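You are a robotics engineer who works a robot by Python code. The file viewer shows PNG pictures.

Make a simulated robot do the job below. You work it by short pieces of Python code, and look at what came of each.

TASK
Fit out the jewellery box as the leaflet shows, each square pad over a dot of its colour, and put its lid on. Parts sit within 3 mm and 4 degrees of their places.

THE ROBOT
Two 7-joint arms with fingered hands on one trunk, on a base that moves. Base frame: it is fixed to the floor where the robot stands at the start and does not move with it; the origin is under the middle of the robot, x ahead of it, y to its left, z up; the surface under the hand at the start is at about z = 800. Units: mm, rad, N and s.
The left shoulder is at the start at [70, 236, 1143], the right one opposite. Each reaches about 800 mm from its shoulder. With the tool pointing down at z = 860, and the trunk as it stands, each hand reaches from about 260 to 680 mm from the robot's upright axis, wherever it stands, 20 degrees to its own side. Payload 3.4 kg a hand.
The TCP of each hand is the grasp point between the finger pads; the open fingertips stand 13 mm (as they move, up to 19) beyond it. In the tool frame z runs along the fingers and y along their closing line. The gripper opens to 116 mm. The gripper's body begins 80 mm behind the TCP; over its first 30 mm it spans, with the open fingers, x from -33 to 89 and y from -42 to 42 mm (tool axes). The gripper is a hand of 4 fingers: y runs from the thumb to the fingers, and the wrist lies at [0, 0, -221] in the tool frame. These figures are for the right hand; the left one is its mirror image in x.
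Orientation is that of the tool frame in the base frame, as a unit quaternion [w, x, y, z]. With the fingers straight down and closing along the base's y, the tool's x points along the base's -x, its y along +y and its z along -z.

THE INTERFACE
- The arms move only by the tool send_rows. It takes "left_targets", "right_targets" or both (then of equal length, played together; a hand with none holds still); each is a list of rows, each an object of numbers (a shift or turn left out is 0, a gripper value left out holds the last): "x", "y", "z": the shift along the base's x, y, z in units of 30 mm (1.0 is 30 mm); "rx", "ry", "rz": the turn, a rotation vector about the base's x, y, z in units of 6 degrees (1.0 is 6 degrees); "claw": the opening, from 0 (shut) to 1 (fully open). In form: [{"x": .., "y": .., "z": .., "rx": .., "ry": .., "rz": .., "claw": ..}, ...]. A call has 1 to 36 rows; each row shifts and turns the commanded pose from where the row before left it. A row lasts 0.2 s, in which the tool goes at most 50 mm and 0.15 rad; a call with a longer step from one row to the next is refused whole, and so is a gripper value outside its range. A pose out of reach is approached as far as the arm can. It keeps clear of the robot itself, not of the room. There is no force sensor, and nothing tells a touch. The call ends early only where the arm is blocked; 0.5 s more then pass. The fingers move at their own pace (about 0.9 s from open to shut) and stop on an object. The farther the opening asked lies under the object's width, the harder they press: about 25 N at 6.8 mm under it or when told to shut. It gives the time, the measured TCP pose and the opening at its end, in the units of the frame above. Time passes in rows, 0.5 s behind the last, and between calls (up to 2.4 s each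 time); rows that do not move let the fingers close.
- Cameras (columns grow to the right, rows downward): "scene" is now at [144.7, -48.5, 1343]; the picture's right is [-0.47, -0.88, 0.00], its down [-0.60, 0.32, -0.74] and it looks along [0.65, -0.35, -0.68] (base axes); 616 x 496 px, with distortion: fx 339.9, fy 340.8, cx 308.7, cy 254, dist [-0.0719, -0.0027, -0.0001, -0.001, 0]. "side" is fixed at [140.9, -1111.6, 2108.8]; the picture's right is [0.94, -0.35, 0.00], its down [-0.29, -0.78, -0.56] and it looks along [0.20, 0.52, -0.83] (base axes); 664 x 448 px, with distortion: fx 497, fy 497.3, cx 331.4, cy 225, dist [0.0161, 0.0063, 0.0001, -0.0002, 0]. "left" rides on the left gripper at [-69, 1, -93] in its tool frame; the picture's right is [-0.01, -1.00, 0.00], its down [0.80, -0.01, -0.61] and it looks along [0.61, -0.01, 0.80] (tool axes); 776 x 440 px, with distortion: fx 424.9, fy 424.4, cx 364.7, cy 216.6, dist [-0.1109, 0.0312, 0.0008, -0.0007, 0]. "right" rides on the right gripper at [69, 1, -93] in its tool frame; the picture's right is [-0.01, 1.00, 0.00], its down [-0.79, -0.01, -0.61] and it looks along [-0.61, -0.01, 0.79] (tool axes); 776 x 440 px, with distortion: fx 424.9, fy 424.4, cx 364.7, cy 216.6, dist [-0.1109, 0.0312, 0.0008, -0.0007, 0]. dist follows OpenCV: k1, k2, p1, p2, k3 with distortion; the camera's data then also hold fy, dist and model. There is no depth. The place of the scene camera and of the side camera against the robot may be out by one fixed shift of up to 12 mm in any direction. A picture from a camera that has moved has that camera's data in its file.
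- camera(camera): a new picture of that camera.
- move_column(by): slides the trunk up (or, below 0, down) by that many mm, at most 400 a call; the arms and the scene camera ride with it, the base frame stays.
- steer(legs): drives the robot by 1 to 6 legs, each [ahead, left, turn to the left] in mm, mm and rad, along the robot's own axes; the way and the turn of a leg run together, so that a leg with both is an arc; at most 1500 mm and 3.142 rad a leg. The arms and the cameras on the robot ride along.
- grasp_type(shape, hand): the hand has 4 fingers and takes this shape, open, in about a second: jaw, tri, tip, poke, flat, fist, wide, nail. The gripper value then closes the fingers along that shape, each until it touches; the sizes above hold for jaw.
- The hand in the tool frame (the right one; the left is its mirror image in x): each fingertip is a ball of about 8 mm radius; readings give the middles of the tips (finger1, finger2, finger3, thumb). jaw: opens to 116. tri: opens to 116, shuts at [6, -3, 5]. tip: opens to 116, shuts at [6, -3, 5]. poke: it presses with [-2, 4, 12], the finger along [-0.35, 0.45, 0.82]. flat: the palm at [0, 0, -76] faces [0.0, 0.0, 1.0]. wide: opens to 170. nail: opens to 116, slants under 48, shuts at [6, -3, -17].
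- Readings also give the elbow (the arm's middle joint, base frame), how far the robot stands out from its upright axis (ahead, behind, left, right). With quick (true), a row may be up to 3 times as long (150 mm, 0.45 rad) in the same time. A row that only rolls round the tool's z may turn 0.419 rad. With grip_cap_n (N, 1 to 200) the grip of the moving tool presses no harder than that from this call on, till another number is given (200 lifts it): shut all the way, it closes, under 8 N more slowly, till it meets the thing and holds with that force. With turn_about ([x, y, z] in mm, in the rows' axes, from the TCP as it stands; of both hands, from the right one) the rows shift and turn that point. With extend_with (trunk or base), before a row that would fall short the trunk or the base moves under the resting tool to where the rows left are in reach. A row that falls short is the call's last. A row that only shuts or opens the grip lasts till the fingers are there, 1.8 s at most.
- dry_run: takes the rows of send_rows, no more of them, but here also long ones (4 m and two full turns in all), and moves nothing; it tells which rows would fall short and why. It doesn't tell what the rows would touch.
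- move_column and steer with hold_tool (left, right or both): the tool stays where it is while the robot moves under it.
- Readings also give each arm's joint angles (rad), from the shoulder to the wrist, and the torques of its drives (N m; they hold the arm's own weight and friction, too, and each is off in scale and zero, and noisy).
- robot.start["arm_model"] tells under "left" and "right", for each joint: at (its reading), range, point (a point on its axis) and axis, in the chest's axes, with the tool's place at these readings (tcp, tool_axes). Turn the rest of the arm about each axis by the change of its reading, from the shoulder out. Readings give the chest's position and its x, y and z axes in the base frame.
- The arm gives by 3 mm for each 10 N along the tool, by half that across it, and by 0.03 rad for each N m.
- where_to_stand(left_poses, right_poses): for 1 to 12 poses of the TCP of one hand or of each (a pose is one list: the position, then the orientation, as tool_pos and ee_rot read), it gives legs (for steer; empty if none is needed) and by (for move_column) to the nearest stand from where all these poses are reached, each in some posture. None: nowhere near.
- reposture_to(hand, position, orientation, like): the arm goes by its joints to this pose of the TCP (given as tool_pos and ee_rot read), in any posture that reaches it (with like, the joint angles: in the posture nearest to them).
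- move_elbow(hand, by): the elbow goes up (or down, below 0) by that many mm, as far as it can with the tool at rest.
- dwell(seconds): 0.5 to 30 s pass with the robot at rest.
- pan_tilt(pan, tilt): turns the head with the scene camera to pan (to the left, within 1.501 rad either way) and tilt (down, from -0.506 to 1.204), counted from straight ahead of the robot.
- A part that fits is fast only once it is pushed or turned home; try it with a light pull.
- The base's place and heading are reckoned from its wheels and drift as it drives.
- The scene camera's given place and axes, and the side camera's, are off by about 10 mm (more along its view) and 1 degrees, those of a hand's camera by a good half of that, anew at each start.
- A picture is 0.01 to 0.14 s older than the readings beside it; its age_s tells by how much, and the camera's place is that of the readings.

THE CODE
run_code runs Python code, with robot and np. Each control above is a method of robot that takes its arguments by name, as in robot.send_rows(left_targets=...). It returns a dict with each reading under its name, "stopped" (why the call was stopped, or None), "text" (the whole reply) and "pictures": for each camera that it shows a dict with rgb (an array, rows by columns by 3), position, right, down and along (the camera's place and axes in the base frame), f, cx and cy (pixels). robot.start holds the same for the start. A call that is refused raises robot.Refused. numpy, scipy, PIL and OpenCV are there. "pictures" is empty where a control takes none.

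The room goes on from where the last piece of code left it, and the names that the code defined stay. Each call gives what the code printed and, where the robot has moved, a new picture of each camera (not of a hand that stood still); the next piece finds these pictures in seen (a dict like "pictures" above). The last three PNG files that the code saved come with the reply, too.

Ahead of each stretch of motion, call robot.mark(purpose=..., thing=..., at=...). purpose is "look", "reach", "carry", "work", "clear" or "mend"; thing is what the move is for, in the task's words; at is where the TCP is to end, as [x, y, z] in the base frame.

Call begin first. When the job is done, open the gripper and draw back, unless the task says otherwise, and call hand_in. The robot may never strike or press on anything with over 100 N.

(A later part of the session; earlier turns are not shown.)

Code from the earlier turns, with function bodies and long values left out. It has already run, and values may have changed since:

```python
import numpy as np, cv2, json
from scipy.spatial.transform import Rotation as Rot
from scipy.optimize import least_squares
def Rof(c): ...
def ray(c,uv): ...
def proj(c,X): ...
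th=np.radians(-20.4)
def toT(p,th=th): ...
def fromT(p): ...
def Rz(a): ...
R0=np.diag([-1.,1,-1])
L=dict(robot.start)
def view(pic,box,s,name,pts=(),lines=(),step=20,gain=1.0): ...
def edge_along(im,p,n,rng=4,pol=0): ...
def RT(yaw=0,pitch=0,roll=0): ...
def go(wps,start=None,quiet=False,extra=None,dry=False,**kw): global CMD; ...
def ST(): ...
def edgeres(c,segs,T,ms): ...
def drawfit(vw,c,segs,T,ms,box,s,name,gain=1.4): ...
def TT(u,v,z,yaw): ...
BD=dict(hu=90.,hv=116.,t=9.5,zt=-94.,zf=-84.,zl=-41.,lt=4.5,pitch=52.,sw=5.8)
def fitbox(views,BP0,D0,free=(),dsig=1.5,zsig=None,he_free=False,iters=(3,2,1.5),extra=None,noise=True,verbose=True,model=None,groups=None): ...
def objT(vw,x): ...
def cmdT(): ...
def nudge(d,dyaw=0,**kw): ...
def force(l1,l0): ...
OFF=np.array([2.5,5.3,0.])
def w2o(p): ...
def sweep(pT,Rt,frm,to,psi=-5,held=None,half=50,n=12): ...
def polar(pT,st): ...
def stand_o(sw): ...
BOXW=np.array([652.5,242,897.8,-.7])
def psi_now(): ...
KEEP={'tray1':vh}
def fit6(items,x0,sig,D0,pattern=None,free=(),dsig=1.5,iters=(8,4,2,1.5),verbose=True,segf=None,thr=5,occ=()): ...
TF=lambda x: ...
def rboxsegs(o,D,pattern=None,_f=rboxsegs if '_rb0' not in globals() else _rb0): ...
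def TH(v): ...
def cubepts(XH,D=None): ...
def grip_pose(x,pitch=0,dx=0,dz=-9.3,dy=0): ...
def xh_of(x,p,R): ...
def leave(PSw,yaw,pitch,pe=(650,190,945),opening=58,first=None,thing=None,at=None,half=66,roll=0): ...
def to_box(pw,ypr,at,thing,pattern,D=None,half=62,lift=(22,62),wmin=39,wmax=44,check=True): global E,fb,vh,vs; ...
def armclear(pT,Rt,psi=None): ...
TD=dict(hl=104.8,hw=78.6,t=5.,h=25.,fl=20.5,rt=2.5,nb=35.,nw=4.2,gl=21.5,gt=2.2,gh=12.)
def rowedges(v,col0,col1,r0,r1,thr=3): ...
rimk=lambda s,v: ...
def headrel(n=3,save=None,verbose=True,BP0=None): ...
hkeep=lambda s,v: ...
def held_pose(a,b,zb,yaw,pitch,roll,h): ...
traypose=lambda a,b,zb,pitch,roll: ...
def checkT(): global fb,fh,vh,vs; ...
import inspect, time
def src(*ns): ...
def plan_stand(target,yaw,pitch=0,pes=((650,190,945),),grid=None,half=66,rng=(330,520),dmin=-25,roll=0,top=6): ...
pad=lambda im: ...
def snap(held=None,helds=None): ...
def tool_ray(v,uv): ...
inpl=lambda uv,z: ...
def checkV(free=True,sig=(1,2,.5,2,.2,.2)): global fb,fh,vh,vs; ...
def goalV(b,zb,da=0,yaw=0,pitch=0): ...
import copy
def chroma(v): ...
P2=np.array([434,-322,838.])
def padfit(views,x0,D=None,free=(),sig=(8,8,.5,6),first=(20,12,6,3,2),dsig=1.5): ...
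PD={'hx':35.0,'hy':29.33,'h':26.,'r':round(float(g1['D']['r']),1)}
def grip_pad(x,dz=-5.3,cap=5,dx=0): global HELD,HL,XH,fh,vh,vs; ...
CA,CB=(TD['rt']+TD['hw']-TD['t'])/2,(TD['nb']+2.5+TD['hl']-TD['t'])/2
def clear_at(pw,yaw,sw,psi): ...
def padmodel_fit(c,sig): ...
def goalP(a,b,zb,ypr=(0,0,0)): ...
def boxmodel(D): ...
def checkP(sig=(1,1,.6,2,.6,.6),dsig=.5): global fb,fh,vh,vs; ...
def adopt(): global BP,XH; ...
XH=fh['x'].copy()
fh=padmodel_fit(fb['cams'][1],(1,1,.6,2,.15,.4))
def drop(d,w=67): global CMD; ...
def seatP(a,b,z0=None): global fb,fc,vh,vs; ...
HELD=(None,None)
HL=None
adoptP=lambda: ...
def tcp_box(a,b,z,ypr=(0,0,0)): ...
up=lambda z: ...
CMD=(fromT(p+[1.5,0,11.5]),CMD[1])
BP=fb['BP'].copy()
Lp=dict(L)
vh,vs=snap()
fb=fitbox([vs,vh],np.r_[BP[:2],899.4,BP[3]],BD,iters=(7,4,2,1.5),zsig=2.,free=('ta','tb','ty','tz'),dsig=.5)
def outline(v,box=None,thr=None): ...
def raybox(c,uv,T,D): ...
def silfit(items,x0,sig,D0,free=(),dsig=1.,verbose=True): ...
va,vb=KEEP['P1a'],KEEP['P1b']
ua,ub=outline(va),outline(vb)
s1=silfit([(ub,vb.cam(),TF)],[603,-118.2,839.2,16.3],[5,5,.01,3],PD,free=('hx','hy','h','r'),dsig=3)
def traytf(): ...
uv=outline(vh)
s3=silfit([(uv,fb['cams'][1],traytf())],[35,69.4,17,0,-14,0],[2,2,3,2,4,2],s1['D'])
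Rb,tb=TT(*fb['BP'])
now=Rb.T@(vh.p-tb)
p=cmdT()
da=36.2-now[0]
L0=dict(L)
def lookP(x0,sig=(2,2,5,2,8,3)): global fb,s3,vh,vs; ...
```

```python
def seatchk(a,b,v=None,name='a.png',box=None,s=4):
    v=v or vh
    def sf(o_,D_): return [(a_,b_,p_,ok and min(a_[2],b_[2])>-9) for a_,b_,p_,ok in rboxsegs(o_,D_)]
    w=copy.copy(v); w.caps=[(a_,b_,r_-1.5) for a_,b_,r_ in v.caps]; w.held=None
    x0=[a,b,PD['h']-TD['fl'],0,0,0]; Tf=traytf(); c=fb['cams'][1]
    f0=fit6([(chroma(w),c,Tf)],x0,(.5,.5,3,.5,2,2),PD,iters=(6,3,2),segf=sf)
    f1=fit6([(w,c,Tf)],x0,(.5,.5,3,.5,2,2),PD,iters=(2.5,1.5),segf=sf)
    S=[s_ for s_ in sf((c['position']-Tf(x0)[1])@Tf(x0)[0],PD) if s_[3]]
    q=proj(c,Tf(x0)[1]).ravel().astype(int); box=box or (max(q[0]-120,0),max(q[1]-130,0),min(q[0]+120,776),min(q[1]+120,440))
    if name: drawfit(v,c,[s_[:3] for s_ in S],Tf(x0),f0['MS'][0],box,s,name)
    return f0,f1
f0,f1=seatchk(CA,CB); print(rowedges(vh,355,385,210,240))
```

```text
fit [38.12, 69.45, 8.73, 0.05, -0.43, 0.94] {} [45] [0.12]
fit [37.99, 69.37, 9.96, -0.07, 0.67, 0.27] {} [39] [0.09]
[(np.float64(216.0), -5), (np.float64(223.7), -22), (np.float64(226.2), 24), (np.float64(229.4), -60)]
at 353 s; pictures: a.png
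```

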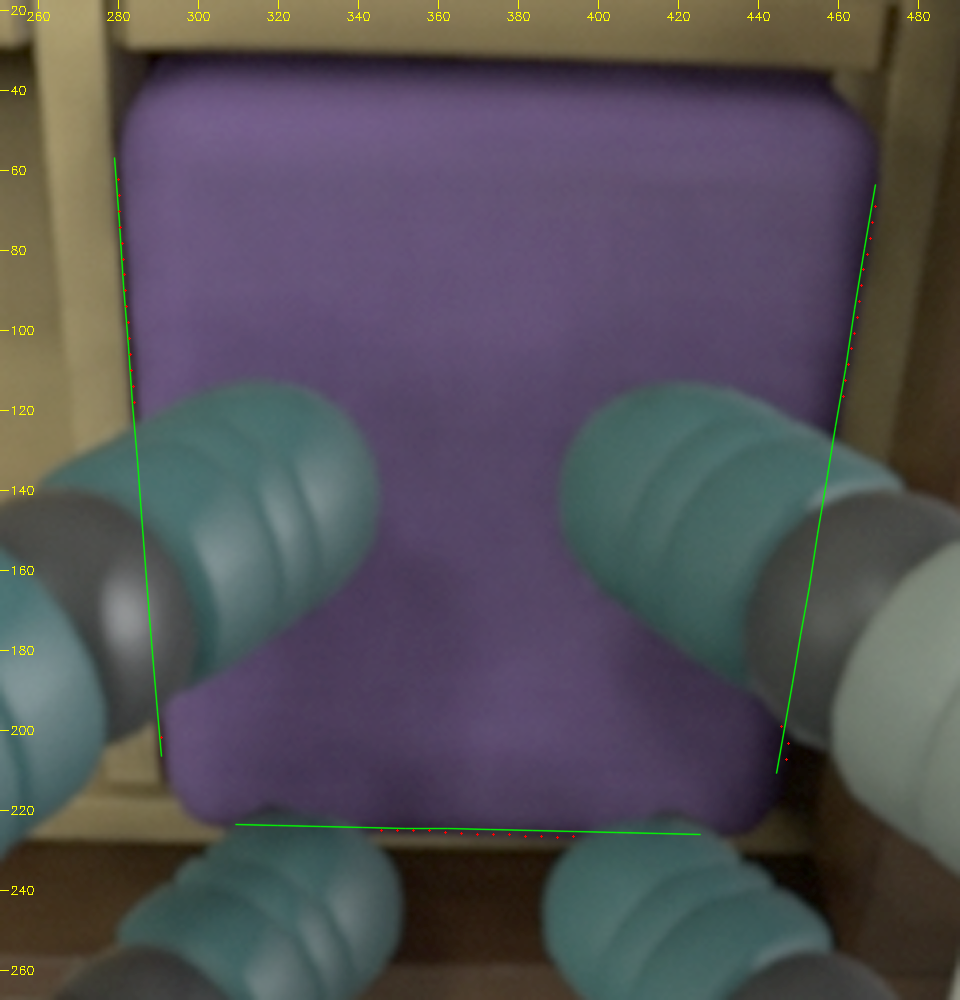

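```python
def sim3(P,Q,V,W_,mu=.4,T=.16,dt=4e-5,k=6e5,hw=(35.,29.35,13.9),r=6.1,C=(35.58,30.0),fl=19.4):
    """cell centred at 0, top at z=0; P centre, Q rotation matrices, all batched"""
    hw=np.array(hw); hi=hw-r; I=np.array([hw[1]**2+hw[2]**2,hw[0]**2+hw[2]**2,hw[0]**2+hw[1]**2])/3; cd=1.2*np.sqrt(k)
    E_=np.array([(s*C[0],t*hi[1],0) for s in(1,-1) for t in(1,-1)]+[(t*hi[0],s*C[1],0) for s in(1,-1) for t in(1,-1)])
    Sp=np.array([(s*hi[0],t*hi[1],-hi[2]) for s in(1,-1) for t in(1,-1)]); P=P.copy();Q=Q.copy();V=V.copy();W_=W_.copy()
    for it in range(int(T/dt)):
        rr=E_[None]-P[:,None]; l=np.einsum('nkj,nji->nki',rr,Q); e=l-np.clip(l,-hi,hi); d=np.linalg.norm(e,axis=2)+1e-9
        n1=-np.einsum('nij,nkj->nki',Q,e/d[...,None]); p1=np.where(l[...,2]>-hi[2],r-d,-1)
        s=np.einsum('nij,kj->nki',Q,Sp); X=s+P[:,None]; Ns=[n1];Ps=[p1];Rs=[rr]
        for ax in(0,1):
            sg=np.sign(Sp[:,ax])[None]; dx=C[ax]-sg*X[...,ax]; dz=np.maximum(X[...,2],0); dd=np.hypot(np.maximum(dx,0),dz)+1e-9
            n=np.zeros_like(X); n[...,ax]=-sg*np.maximum(dx,0)/dd; n[...,2]=dz/dd; Ns.append(n);Ps.append(r-dd);Rs.append(s-r*n)
        n=np.zeros_like(X); n[...,2]=1; Ns.append(n);Ps.append(r-fl-X[...,2]);Rs.append(s-r*n)
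        n=np.concatenate(Ns,1);p=np.concatenate(Ps,1);rr=np.concatenate(Rs,1)
        u=V[:,None]+np.cross(W_[:,None],rr); un=(u*n).sum(2); N=np.where(p>0,np.maximum(k*p/2-cd*un/2*np.minimum(p/.02,1),0),0)
        ut=u-un[...,None]*n; us=np.linalg.norm(ut,axis=2)+1e-9; F=N[...,None]*n-ut/us[...,None]*np.minimum(mu*N,us*1500)[...,None]
        V+=(F.sum(1)+[0,0,-9810])*dt; M=np.cross(rr,F).sum(1); W_+=np.einsum('nij,nj->ni',Q,np.einsum('nj,nji->ni',M,Q)/I)*dt
        P+=V*dt; Q=Q+np.cross(W_[:,None,:],Q.transpose(0,2,1)).transpose(0,2,1)*dt
    zc=(np.einsum('nij,kj->nki',Q,Sp)+P[:,None])[...,2].max(1); return zc,Q
def trials(cases,n=60,seed=0,sdt=.003,mdt=0.):
    rg=np.random.default_rng(seed); z=rg.normal(size=(n,9)); P=[];Q=[];V=[];W_=[]
    for roll,pitch,da,db,grip in cases:   # wall at +y; roll>0 lowers the inner side
        for q in z:
            R_=Rot.from_euler('ZYX',[q[0]*.3,pitch+q[1]*.6,roll+q[2]*.6],degrees=True).as_matrix(); R0_=Rot.from_euler('ZYX',[0,pitch,roll],degrees=True).as_matrix()
            zb=17.6+8.6-min((R0_@[s*19,35.3,13.9-grip])[2] for s in(1,-1)); low=R0_@[0,0,-7.8]
            P.append([da-low[0]+q[3]*.3,db-low[1]+q[4]*.3,zb]); Q.append(R_); w=-208*(mdt+sdt*q[5])
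            V.append([-w*8.5,q[6]*6,0]); W_.append([q[7]*.4,w,0])
    zc,_=sim3(*[np.array(x) for x in(P,Q,V,W_)]); zc=zc.reshape(len(cases),n)
    for c_,z_ in zip(cases,zc): print(c_,'seated',round((z_<-12).mean(),2),'light jam',round(((z_>=-12)&(z_<0)).mean(),2),'caught',round((z_>=0).mean(),2))
t0=time.time()
trials([(0,0,0,0,5.7),(0,0,0,0,3),(3,0,0,0,5.7),(5,0,0,0,5.7),(7,0,0,0,5.7),(10,0,0,0,5.7),(5,0,0,0,3),(7,0,0,0,3),(0,0,.6,0,5.7),(5,0,.6,0,5.7)],n=40)
print(time.time()-t0)
```

```text
(0, 0, 0, 0, 5.7) seated 0.98 light jam 0.0 caught 0.02
(0, 0, 0, 0, 3) seated 0.98 light jam 0.02 caught 0.0
(3, 0, 0, 0, 5.7) seated 0.98 light jam 0.02 caught 0.0
(5, 0, 0, 0, 5.7) seated 0.98 light jam 0.02 caught 0.0
(7, 0, 0, 0, 5.7) seated 0.98 light jam 0.02 caught 0.0
(10, 0, 0, 0, 5.7) seated 0.98 light jam 0.0 caught 0.02
(5, 0, 0, 0, 3) seated 0.98 light jam 0.02 caught 0.0
(7, 0, 0, 0, 3) seated 0.98 light jam 0.0 caught 0.02
(0, 0, 0.6, 0, 5.7) seated 0.98 light jam 0.0 caught 0.02
(5, 0, 0.6, 0, 5.7) seated 0.98 light jam 0.02 caught 0.0
24.703367948532104
at 353 s; pictures: none, as the robot has not moved
```

```python
cs_=[(0,0,0,0,5.7),(0,0,0,0,3),(4,0,0,0,5.7),(7,0,0,0,5.7),(10,0,0,0,5.7),(13,0,0,0,5.7),(16,0,0,0,5.7),(7,0,0,0,3),(10,0,0,0,3),(13,0,0,0,3)]
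trials(cs_,n=50,sdt=.010)
print(); trials([(0,0,d,0,5.7) for d in(-1.5,-.8,0,.6,1.2,1.8)],n=30,sdt=.003,mdt=.008)
```

```text
(0, 0, 0, 0, 5.7) seated 0.58 light jam 0.2 caught 0.22
(0, 0, 0, 0, 3) seated 0.66 light jam 0.12 caught 0.22
(4, 0, 0, 0, 5.7) seated 0.64 light jam 0.14 caught 0.22
(7, 0, 0, 0, 5.7) seated 0.82 light jam 0.14 caught 0.04
(10, 0, 0, 0, 5.7) seated 0.96 light jam 0.04 caught 0.0
(13, 0, 0, 0, 5.7) seated 0.82 light jam 0.16 caught 0.02
(16, 0, 0, 0, 5.7) seated 0.04 light jam 0.16 caught 0.8
(7, 0, 0, 0, 3) seated 0.96 light jam 0.0 caught 0.04
(10, 0, 0, 0, 3) seated 0.96 light jam 0.02 caught 0.02
(13, 0, 0, 0, 3) seated 0.26 light jam 0.12 caught 0.62

(0, 0, -1.5, 0, 5.7) seated 0.97 light jam 0.03 caught 0.0
(0, 0, -0.8, 0, 5.7) seated 0.9 light jam 0.07 caught 0.03
(0, 0, 0, 0, 5.7) seated 0.43 light jam 0.17 caught 0.4
(0, 0, 0.6, 0, 5.7) seated 0.17 light jam 0.17 caught 0.67
(0, 0, 1.2, 0, 5.7) seated 0.1 light jam 0.07 caught 0.83
(0, 0, 1.8, 0, 5.7) seated 0.03 light jam 0.0 caught 0.97
at 353 s; pictures: none, as the robot has not moved
```

```python
trials([(r_,0,-.3,db,5.5) for r_ in(8,10) for db in(-1.2,-.6,0,.6,1.2)],n=40,sdt=.008,mdt=.004)
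G=[(u,v,p) for u in(-110,-85,-60,-35,-10) for v in(-110,-80,-50,-30) for p in(0,5,10,15)]
o=plan_stand(P2,-3.4,pes=((640,240,945),(620,200,945),(600,190,945)),grid=G,half=70,rng=(345,520),top=8)
```

```text
(8, 0, -0.3, -1.2, 5.5) seated 0.62 light jam 0.05 caught 0.32
(8, 0, -0.3, -0.6, 5.5) seated 0.9 light jam 0.05 caught 0.05
(8, 0, -0.3, 0, 5.5) seated 0.92 light jam 0.08 caught 0.0
(8, 0, -0.3, 0.6, 5.5) seated 0.92 light jam 0.08 caught 0.0
(8, 0, -0.3, 1.2, 5.5) seated 0.88 light jam 0.05 caught 0.08
(10, 0, -0.3, -1.2, 5.5) seated 0.28 light jam 0.0 caught 0.72
(10, 0, -0.3, -0.6, 5.5) seated 0.85 light jam 0.05 caught 0.1
(10, 0, -0.3, 0, 5.5) seated 0.92 light jam 0.05 caught 0.02
(10, 0, -0.3, 0.6, 5.5) seated 0.85 light jam 0.1 caught 0.05
(10, 0, -0.3, 1.2, 5.5) seated 0.7 light jam 0.12 caught 0.18
(370, [-35, -30, 5], (600, 190, 945), {'leaf': 52, 'wall': 179, 'shelf': 73, 'box': 32, 'lowshelf': 45, 'sill': 33}, [459.0, -305.0, 945.0], (387, -14))
(370, [-10, -30, 5], (600, 190, 945), {'leaf': 59, 'wall': 175, 'shelf': 71, 'box': 32, 'lowshelf': 45, 'sill': 33}, [484.0, -305.0, 945.0], (362, -15))
(378, [-35, -50, 10], (600, 190, 945), {'leaf': 48, 'wall': 181, 'shelf': 73, 'box': 32, 'lowshelf': 45, 'sill': 51}, [482.0, -281.0, 945.0], (366, -18))
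(381, [-10, -50, 5], (600, 190, 945), {'leaf': 59, 'wall': 174, 'shelf': 70, 'box': 32, 'lowshelf': 45, 'sill': 49}, [484.0, -325.0, 945.0], (359, -12))
(383, [-60, -80, 10], (600, 190, 945), {'leaf': 45, 'wall': 184, 'shelf': 75, 'box': 32, 'lowshelf': 45, 'sill': 78}, [457.0, -311.0, 945.0], (388, -13))
(383, [-60, -50, 10], (600, 190, 945), {'leaf': 40, 'wall': 185, 'shelf': 76, 'box': 32, 'lowshelf': 45, 'sill': 51}, [457.0, -281.0, 945.0], (390, -18))
(385, [-35, -80, 10], (600, 190, 945), {'leaf': 52, 'wall': 178, 'shelf': 72, 'box': 32, 'lowshelf': 45, 'sill': 76}, [482.0, -311.0, 945.0], (363, -13))
(385, [-35, -50, 5], (600, 190, 945), {'leaf': 56, 'wall': 178, 'shelf': 73, 'box': 32, 'lowshelf': 45, 'sill': 51}, [459.0, -325.0, 945.0], (384, -11))
at 353 s; pictures: none, as the robot has not moved
```

```python
adoptP(); pe=(606,190,945); PSw=[-75,-65,6]
PS=stand_o(PSw); print(psi_now(),sweep(np.array(pe,float),RT(-3.4+ST()[2]-PS[2]),ST(),PS,psi=psi_now(),half=70,n=25),polar(P2,PSw))
robot.mark(purpose='clear',thing='purple pad',at=[float(q) for q in fromT(np.array(pe,float))])
p=cmdT()
vs=leave(PSw,-3.4,0,pe=pe,opening=74,first=[(p+[0,0,12],None,16),(p+[-6,-12,27],None,32)],thing='purple pad',at=P2,half=70)
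vh,vs=snap(); KEEP['P2a']=vh; print(cmdT())
def padsil(v,x0,sig=(10,10,.7,8)):
    q=proj(v.cam(),fromT(x0[:3])).ravel().astype(int); box=(max(q[0]-140,0),max(q[1]-150,0),min(q[0]+140,776),min(q[1]+130,440))
    uv=outline(v,box); s=silfit([(uv,v.cam(),TF)],x0,sig,PD); view(v.pic,box,3,'a.png',pts=uv,gain=1.4); return s
g=padsil(vh,np.r_[w2o(P2)+[0,0,2],-4.8+OFF[2]],sig=(10,10,2,8))
```

```text
-33.0 {'leaf': 51, 'wall': 176, 'shelf': 73, 'box': 32, 'lowshelf': 45, 'sill': 66} (419, -10)
plan {'leaf': 51, 'wall': 176, 'shelf': 73, 'box': 32, 'lowshelf': 45, 'sill': 66} [ 428.3 -336.   945. ] (419, -10)
t 355.6 right T [605.8 189.8 945.4] ypr [45.9  0.7 -0.1] w 73.3 elbowT [ 561.7 -108.8 1142.7] q [0.833, 1.11, -0.838, 1.765, 1.286, -1.682, -0.857] base [59.2, -31.4, 0.637] chest z 1223.5
  err [-0.2 -0.2  0.4] tips [[19.7, 43.5, 5.3], [-18.8, 45.0, 5.7], [-18.8, -44.6, 4.7], [19.2, -45.0, 4.9]]
sweep {'leaf': 51, 'wall': 176, 'shelf': 73, 'box': 32, 'lowshelf': 45, 'sill': 66}
t 358.4 right T [ 423.2 -338.9  944.1] ypr [-3.7  0.8 -0.2] w 73.3 elbowT [ 168.  -501.1 1143.9] q [0.834, 1.108, -0.838, 1.759, 1.286, -1.684, -0.859] base [-94.0, -21.8, -0.229] chest z 1223.3
stand [-80.5 -53.2   7.3]
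  err [ 2.7 -3.5 -0.9]
OFF [-5.38, 2.84, 1.56, 2.75] 268 mad 0.18
[ 423.2 -338.9  945. ]
sil [441.16, -306.07, 837.88, -3.22] {} [151] [0.067]
at 358 s; pictures: scene, right, left, side, a.png
```

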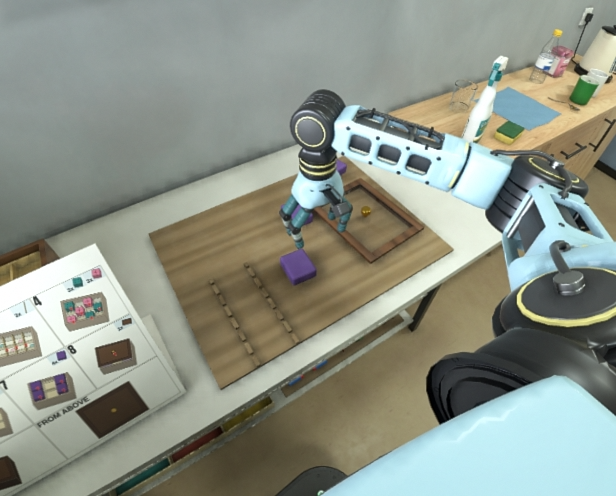

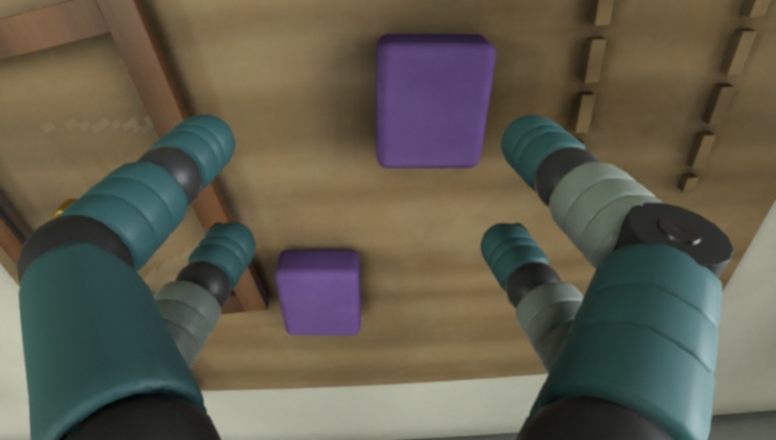

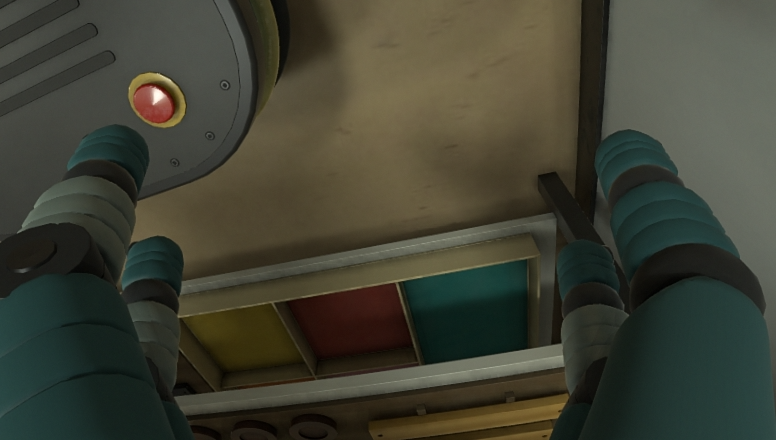

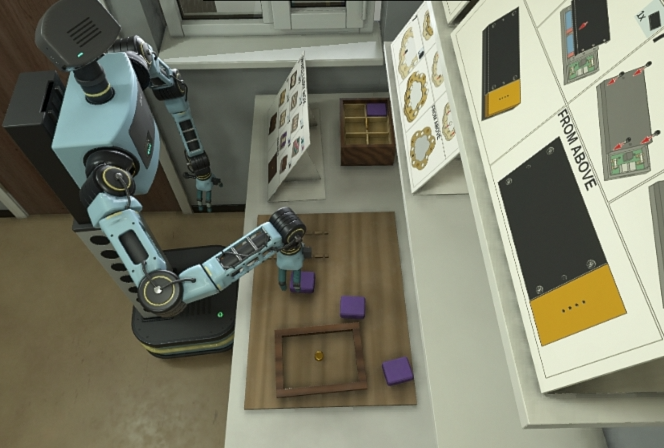

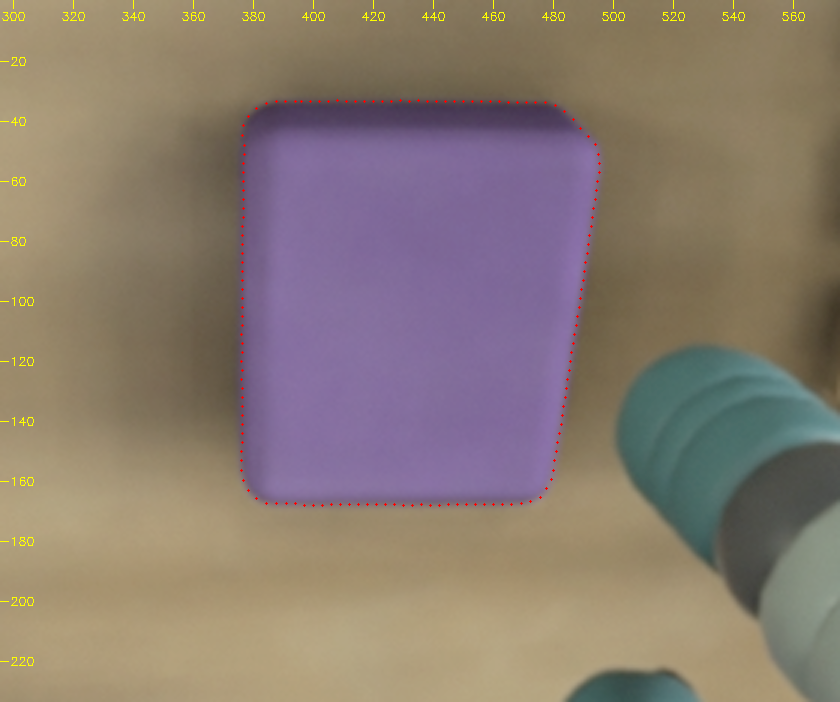

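```python
def pick_pad(g,dz=-5.0):
    global XH,HELD,HL,vh,vs,fh
    xp=g['x'].copy(); pg,Rg=grip_pose(xp,0,0,dz)
    go([(pg+[0,0,20],Rg)],v=36,claw=70/116)
    vh,vs=snap(); g1=padsil(vh,xp,sig=(5,5,4,4)); assert np.median(np.abs(g1['res'][0]))<.15 and np.linalg.norm(g1['x'][:3]-xp[:3])<6
    x=g1['x']; g_,R=grip_pose(x,0,0,dz,-.4)
    go([(g_,R)],v=10,extra=[{'x':0.},{'claw':0.}],grip_cap_n=5)
    XH=xh_of(x,g_,R); P=np.array(cubepts(XH,PD)); HELD=(tuple(P.min(0)-4),tuple(P.max(0)+4)),(tuple(P.min(0)-5),tuple(P.max(0)+5))
    vh,vs=snap(*HELD); print('expected',XH.round(2).tolist())
    Rr=Rot.from_matrix(R0.T@vh.R.T@Rz(th+np.radians(x[3]))).as_euler('ZYX',degrees=True); print('level in hand',Rr.round(2))
    fh=heldsil(vh,vh.cam(),np.r_[XH[:4],Rr[1:]],[3,3,3,3,.5,.5]); XH=fh['x'].copy(); HL=cubepts(XH,PD)
def heldsil(v,c,x0,sig):
    uv=outline(v,(240,40,520,320)); uv=uv[(uv[:,1]>50)]
    s=silfit([(uv,c,TH(v))],x0,sig,PD); s['uv']=uv; return s
pick_pad(g); view(vh.pic,(220,30,520,320),3.5,'a.png',pts=fh['uv'],gain=1.4);
```

```text
t 359.8 right T [ 441.2 -305.4  856.3] ypr [-3.1  1.  -0.1] w 69.9 elbowT [ 188.6 -466.  1103.9] q [0.771, 0.923, -0.934, 1.578, 1.131, -1.541, -0.874] base [-93.9, -21.8, -0.229] chest z 1223.7
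  err [ 0.1  0.7 -1.4] tips [[18.5, 42.5, 4.5], [-18.8, 42.9, 5.0], [-19.1, -42.1, 5.6], [19.5, -42.8, 5.1]]
sil [441.98, -305.8, 838.13, -3.12] {} [230] [0.031]
t 362.2 right T [ 441.1 -305.8  837.8] ypr [-3.1  0.9 -0.1] w 54.1 elbowT [ 186.4 -461.5 1097.2] q [0.75, 0.904, -0.946, 1.541, 1.11, -1.501, -0.888] base [-93.9, -21.8, -0.229] chest z 1223.7
  err [-0.9  0.4 -0.1] tips [[18.7, 36.6, 5.1], [-18.7, 35.8, 4.9], [-18.9, -35.3, 5.6], [18.5, -35.4, 3.8]]
expected [-0.0, 0.4, -0.2, -0.0, 0.0, 0.0]
level in hand [ 0.  -0.9  0.1]
sil [-0.08, 0.62, 0.4, -0.53, -0.89, 0.01] {} [201] [0.042]
at 362 s; pictures: scene, right, side, a.png
```

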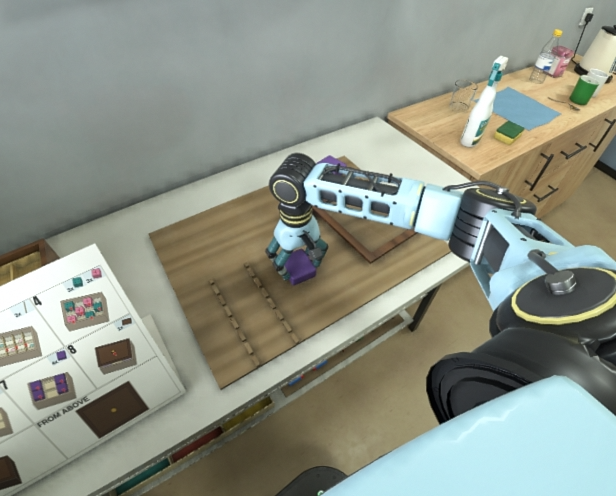

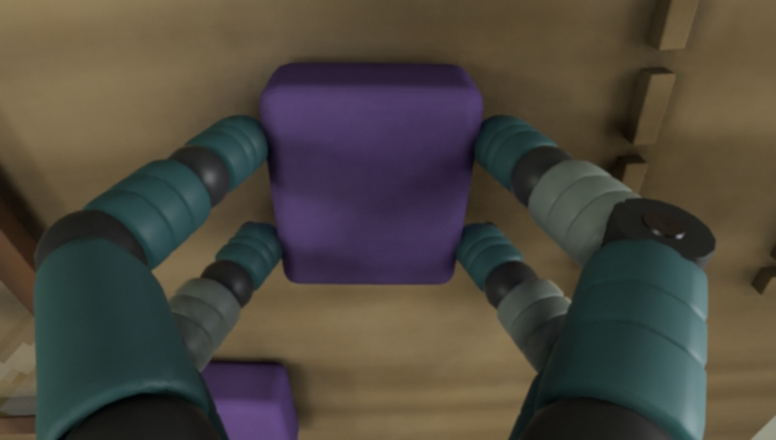

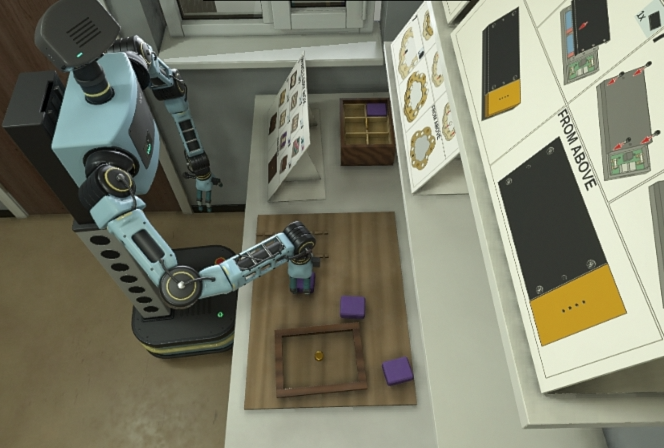

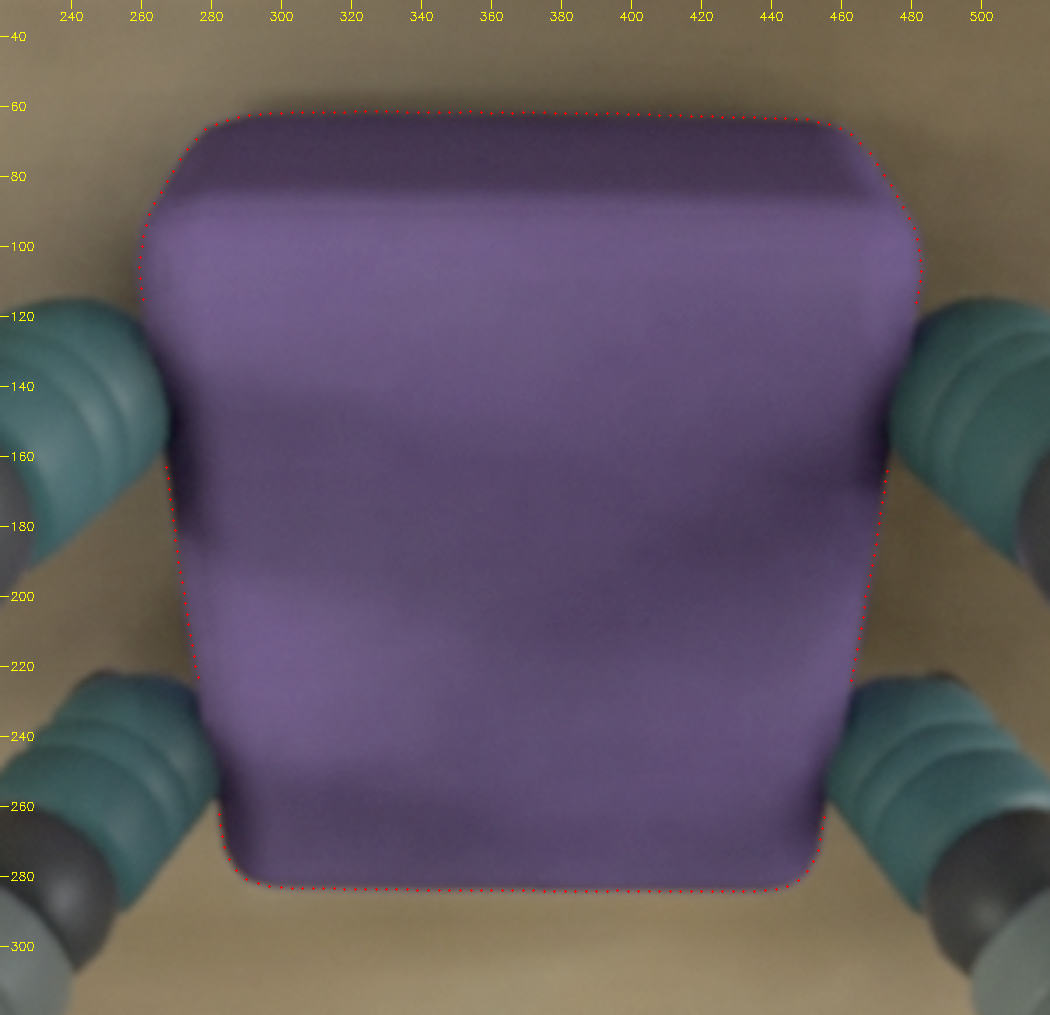

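```python
def checkP(sig=(1,1,1,2,.3,.3),dsig=.5):
    global fb,fh,vh,vs
    vh,vs=snap(*HELD); fb=fitbox([vs,vh],BP,BD,iters=(7,4,2,1.5),zsig=2.,free=('ta','tb','ty','d1','d2','e1','e2'),dsig=np.array([dsig,dsig,.3,.2,.2,.3,.3]),verbose=False)
    D=fb['D']; print('box',fb['BP'].round(2).tolist(),{k:round(float(D[k]),2) for k in('ta','tb','ty','d1','d2','e1','e2')},[len(m) for m in fb['MS']],np.median(np.abs(edgeres(fb['cams'][1],fb['S'],TT(*fb['BP']),fb['MS'][1]))).round(2))
    c0=vh.cam(); fh=heldsil(vh,c0,XH,sig); Rt_=Rz(np.radians(D['ty'])); o=np.array([D['ta'],D['tb'],D['tz']])
    # the picture's own pose correction applies to the held pad as well
    c=fb['cams'][1]; dR=Rof(c).T@Rof(c0); Ro,to=objT(vh,fh['x']); Ro=dR@Ro; to=c['position']+dR@(to-c0['position']); fh['T']=(Ro,to)
    Rb,tb=TT(*fb['BP']); Rr=Rt_.T@Rb.T@Ro; top=Rt_.T@(Rb.T@(to-tb)-o); lo=-(PD['h']-PD['r']); low=top+Rr@[0,0,lo]
    tips=[(Rb.T@(c['position']+dR@(vh.p+vh.R@np.array(t)-c0['position'])-tb)).round(1).tolist() for t in L['right_fingertips']]
    print('tray: low',low.round(2).tolist(),'edges',[(top+Rr@[0,s*(PD['hy']-PD['r']),lo])[1:].round(2).tolist() for s in(1,-1)],'ypr',Rot.from_matrix(Rr).as_euler('ZYX',degrees=True).round(2).tolist(),'tq',L['right_joint torques'],'\n tips(box)',tips)
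    return top,low,Rr
def goalP(a,b,zlow,ypr=(0,0,0)):
    D=fb['D']; Rb,tb=TT(*fb['BP']); Rt_=Rz(np.radians(D['ty'])); Ro,to=fh['T']
    Rd=Rb@Rt_@Rot.from_euler('ZYX',ypr,degrees=True).as_matrix(); td=Rb@(Rt_@[a,b,zlow]+[D['ta'],D['tb'],D['tz']])+tb-Rd@[0,0,-(PD['h']-PD['r'])]; dR=Rd@Ro.T
    return toT(CMD[0]+(td+dR@(vh.p-to))-vh.p),dR@CMD[1]
BOXW[2]=899.
pw=np.array([692,178,952.])
to_box(pw,(0,0,-8.5),[690,176,908],'purple pad',None,half=66,lift=(20,58),wmin=52,wmax=58,check=False)
E=checkP(); adopt()
drawfit(vh,fb['cams'][1],fb['S'],TT(*fb['BP']),fb['MS'][1],(0,0,776,440),2,'a.png');
```

```text
[ 478.  -383.4  952. ] {'leaf': 68, 'wall': 89, 'shelf': 61, 'box': 19, 'lowshelf': 39, 'sill': 58} (474, -20)
t 364.8 right T [ 478.4 -383.7  951.4] ypr [-47.7   0.7  -8.6] w 54.1 elbowT [ 211.6 -454.6 1135.5] q [0.99, 0.88, -0.827, 1.318, 1.108, -1.874, -0.353] base [-93.9, -21.8, -0.229] chest z 1223.7
  err [ 0.4 -0.3 -0.6] tips [[18.7, 36.6, 5.1], [-18.7, 35.8, 4.9], [-18.9, -35.3, 5.6], [18.5, -35.4, 3.8]]
sweep {'leaf': 56, 'wall': 89, 'shelf': 61, 'box': 19, 'lowshelf': 39, 'sill': 58}
t 367.5 right T [683.4 194.2 953.2] ypr [ 1.4  0.5 -8.6] w 54.0 elbowT [ 566.1  -52.7 1132.5] q [0.99, 0.88, -0.827, 1.318, 1.108, -1.874, -0.353] base [58.0, -38.8, 0.631] chest z 1223.3
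stand [ 67.9 -16.1  56.6]
  err [0.9 2.6 1.2]
[643.1, 257.2, 898.6, 1.4] [163, 108]; [635.2, 260.8, 893.2, 0.7] [149, 36]; [650.5, 261.0, 893.4, 0.5] [160, 33]; [643.2, 249.6, 898.8, 1.5] [102, 86]; [642.7, 273.0, 898.4, 1.4] [160, 205]; [630.1, 249.3, 900.0, 2.8] [73, 24]; [631.3, 272.8, 898.5, 1.1] [154, 142]; [653.3, 273.2, 898.5, 1.3] [160, 130]; [649.7, 251.3, 903.3, 1.4] [103, 24]; 
box [642.7 273.  898.4   1.4] [0.6 9.5 2.1]
box [642.67, 273.24, 897.53, 1.44] {'ta': 0.66, 'tb': 0.66, 'ty': -0.07, 'd1': -0.06, 'd2': -0.39, 'e1': -0.17, 'e2': -0.02} [152, 204] 0.22
sil [-0.44, 0.74, 0.51, -0.47, -0.9, -0.02] {} [144] [0.03]
tray: low [38.68, -83.32, 49.94] edges [[-60.34, 46.43], [-106.31, 53.45]] ypr [-0.28, -0.4, -8.68] tq [8.5, 3.01, 4.51, 1.79, -0.08, -0.06, -0.04] 
 tips(box) [[19.9, -44.7, 44.1], [57.3, -45.4, 44.1], [57.6, -115.8, 54.1], [20.2, -115.6, 56.3]]
at 367 s; pictures: scene, right, left, side, a.png
```

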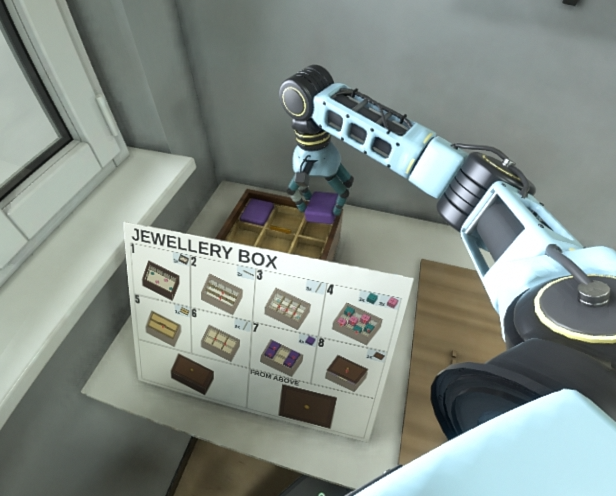

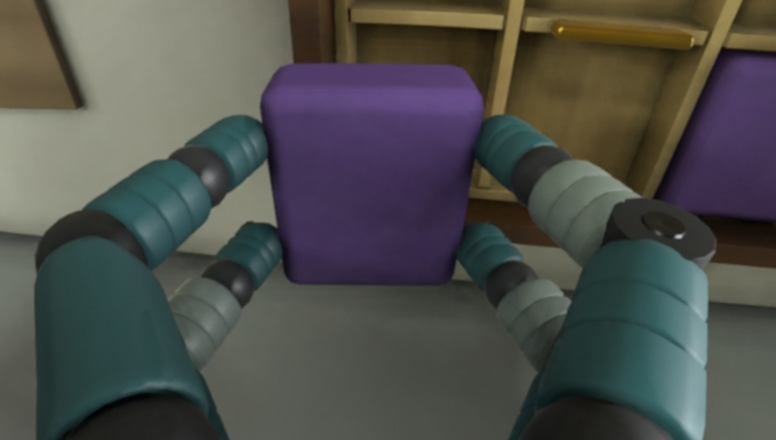

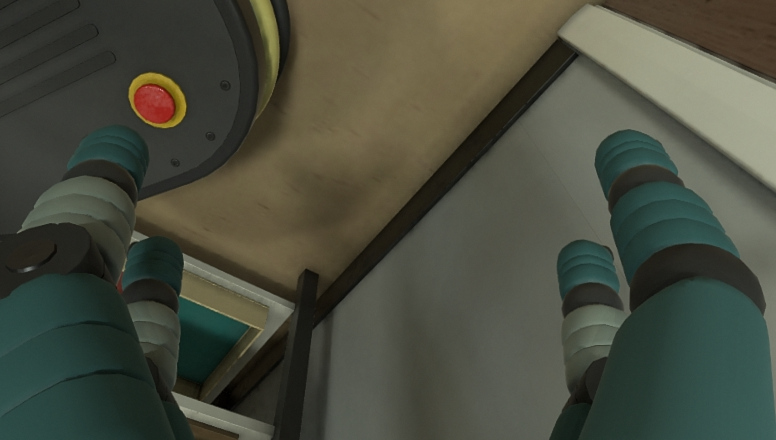

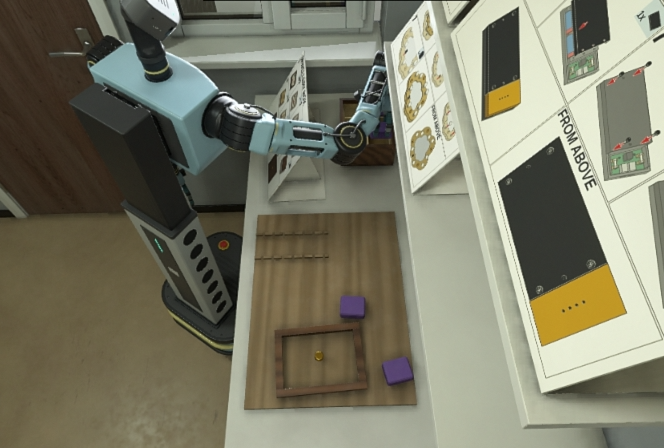

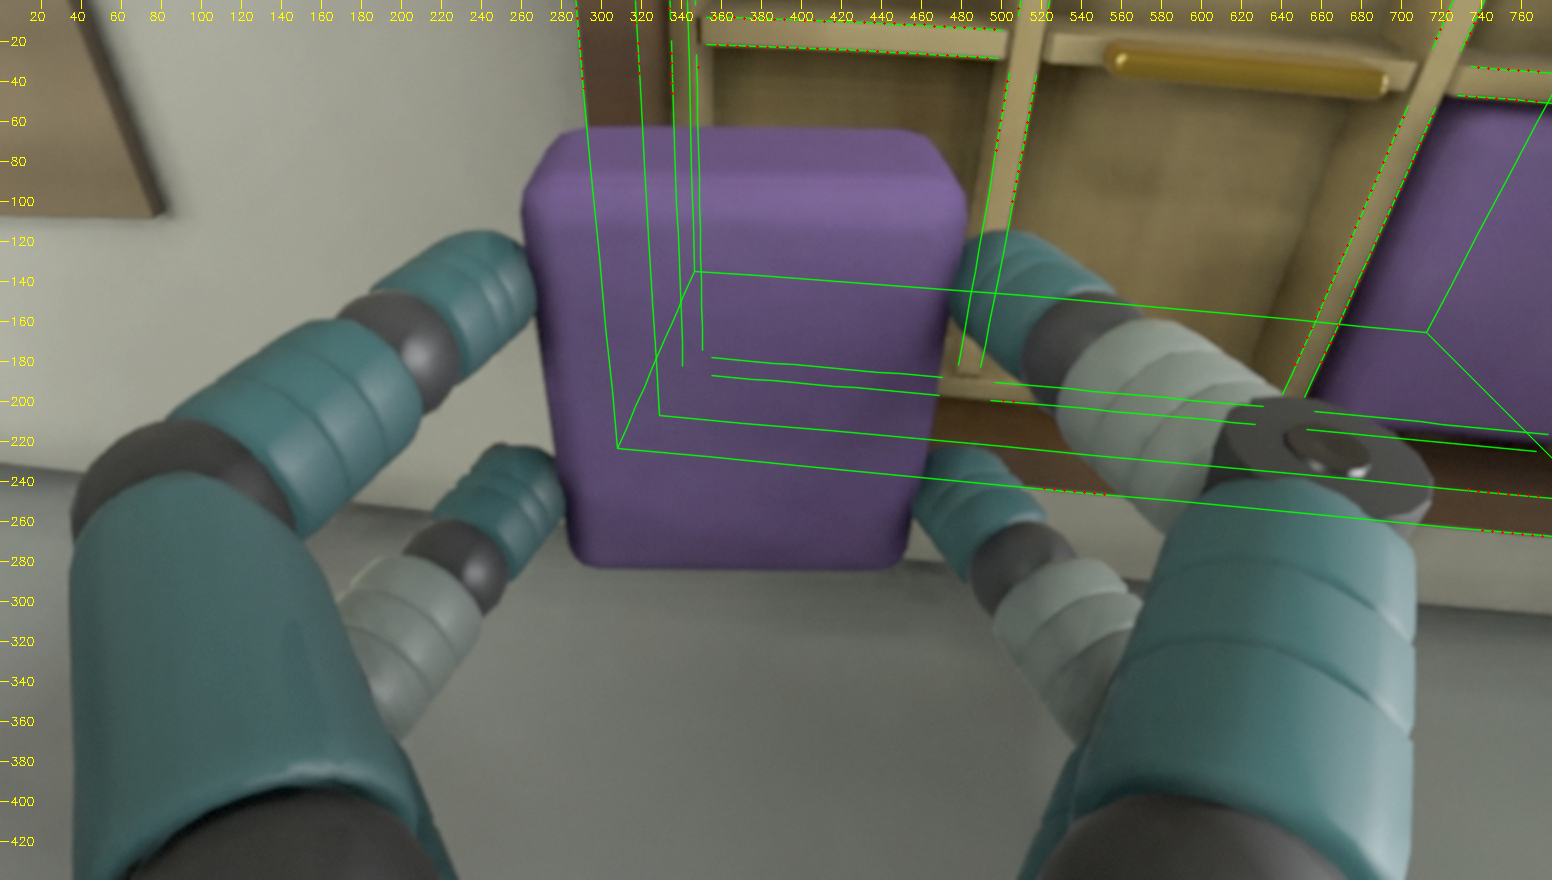

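```python
XH=fh['x'].copy(); tgt=(37.95,-69.8); ypr=(0,0,-8.5)
p1,R1=goalP(*tgt,9,ypr); print(p1,armclear(p1,R1))
go([(p1+[0,0,22],R1,26),(p1,R1,16)],blend=15)
E=checkP()
drawfit(vh,fb['cams'][1],fb['S'],TT(*fb['BP']),fb['MS'][1],(200,0,776,330),2.5,'a.png');
```

```text
[682.5 207.6 911.1] (array([ 553.,  -36., 1125.]), {'leaf': 46, 'wall': 97, 'shelf': 122})
t 368.6 right T [682.2 208.7 910.5] ypr [ 1.6  1.1 -8.7] w 54.0 elbowT [ 558.4  -38.1 1122.2] q [0.958, 0.812, -0.855, 1.22, 1.066, -1.787, -0.38] base [58.0, -38.8, 0.631] chest z 1223.5
  err [-0.2  1.1 -0.6] tips [[18.7, 36.6, 5.1], [-18.7, 35.8, 4.9], [-18.9, -35.3, 5.6], [18.5, -35.4, 3.8]]
box [643.15, 272.54, 898.19, 1.31] {'ta': 0.55, 'tb': 0.58, 'ty': -0.04, 'd1': -0.03, 'd2': -0.41, 'e1': -0.18, 'e2': -0.01} [121, 188] 0.2
sil [-0.37, 0.65, 0.33, -0.52, -0.74, -0.02] {} [180] [0.042]
tray: low [37.54, -69.02, 8.46] edges [[-46.03, 4.97], [-92.0, 11.96]] ypr [-0.04, 0.24, -8.65] tq [7.92, 2.68, 4.28, 1.81, 0.05, -0.04, -0.04] 
 tips(box) [[18.7, -30.5, 2.7], [56.1, -31.0, 2.3], [56.9, -101.4, 12.3], [19.5, -101.5, 14.7]]
at 369 s; pictures: scene, right, side, a.png
```

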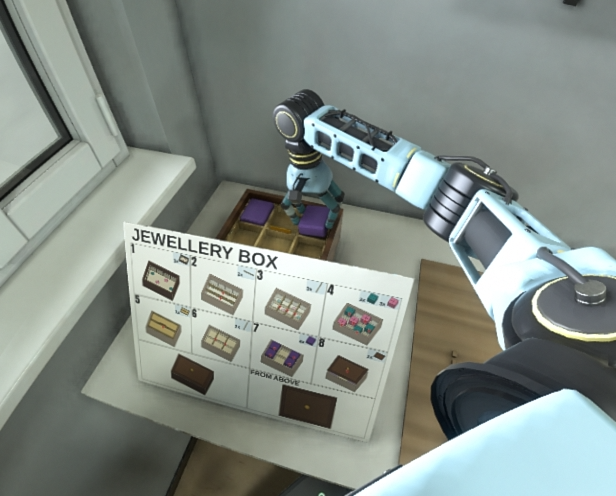

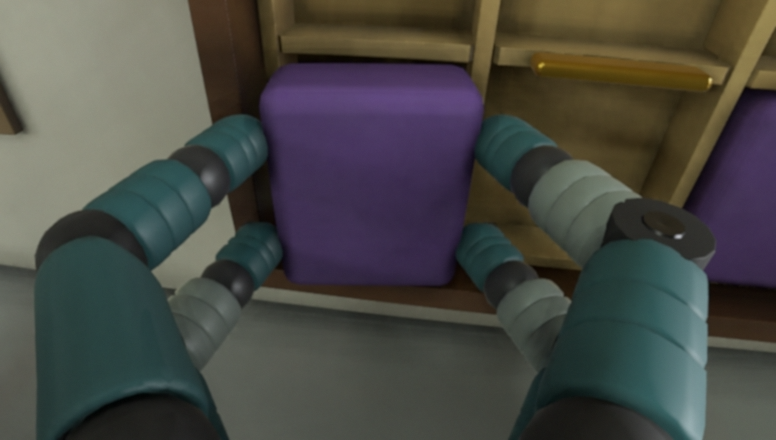

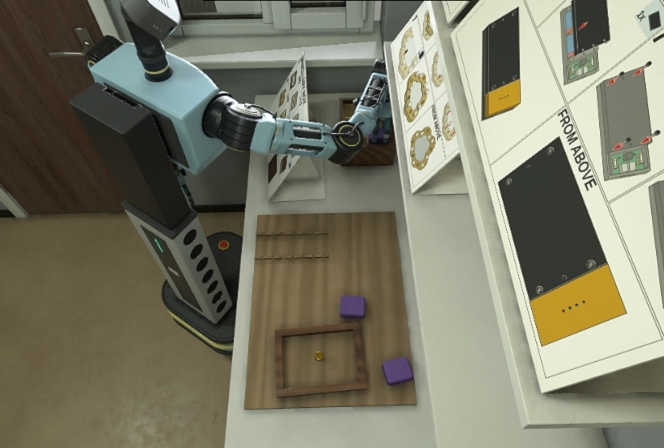

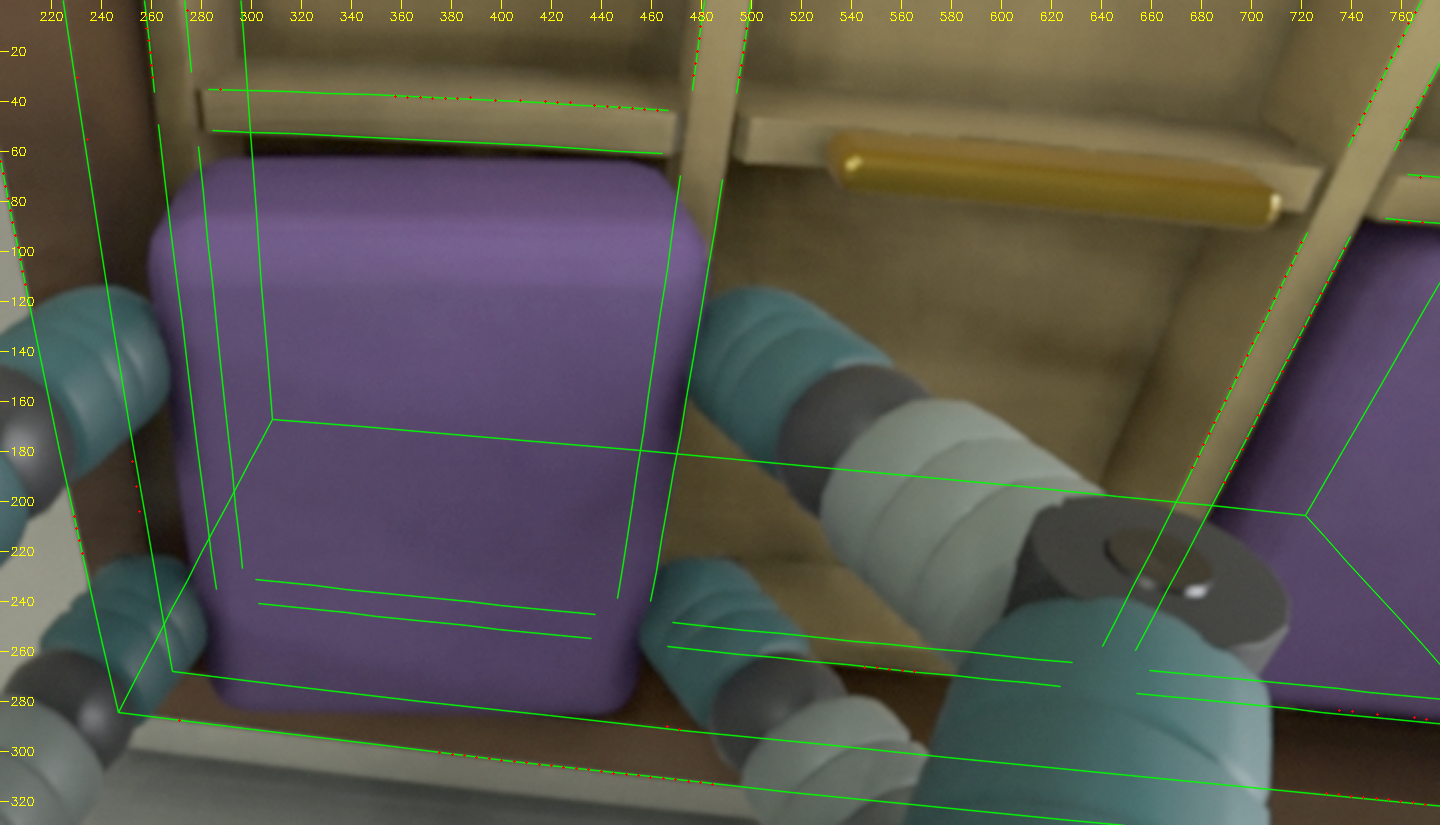

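```python
adopt(); XH=fh['x'].copy()
p1,R1=goalP(*tgt,6.5,ypr); p2,R2=goalP(*tgt,3.3,ypr)
L0=dict(L); go([(p1,R1,3),(p2,R2,3)],blend=1)
print(np.array(L['right_joint torques'])-L0['right_joint torques']); E=checkP(); KEEP['P2hold']=vh
view(vh.pic,(220,0,560,320),3,'a.png',gain=1.4);
```

```text
t 369.7 right T [682.5 208.1 905.5] ypr [ 1.8  0.6 -8.4] w 54.0 elbowT [ 555.4  -40.4 1121. ] q [0.946, 0.815, -0.857, 1.229, 1.061, -1.772, -0.375] base [58.0, -38.8, 0.631] chest z 1223.4
  err [-0.3  1.4 -0.4] tips [[18.7, 36.6, 5.1], [-18.7, 35.8, 4.9], [-18.9, -35.3, 5.6], [18.5, -35.4, 3.8]]
[ 0.4  0.  -0.1  0.1 -0.  -0.1  0.1]
box [643.33, 272.56, 898.24, 1.34] {'ta': 0.46, 'tb': 0.44, 'ty': 0.08, 'd1': -0.04, 'd2': -0.43, 'e1': -0.19, 'e2': -0.01} [121, 213] 0.19
sil [-0.36, 0.59, 0.29, -0.44, -0.88, 0.16] {} [181] [0.068]
tray: low [37.82, -69.74, 3.31] edges [[-46.73, -0.03], [-92.75, 6.64]] ypr [0.03, -0.35, -8.24] tq [8.31, 2.71, 4.2, 1.87, 0.01, -0.15, 0.04] 
 tips(box) [[18.8, -31.3, -2.5], [56.2, -31.8, -2.6], [57.0, -102.3, 7.1], [19.7, -102.4, 9.3]]
at 370 s; pictures: scene, right, side, a.png
```

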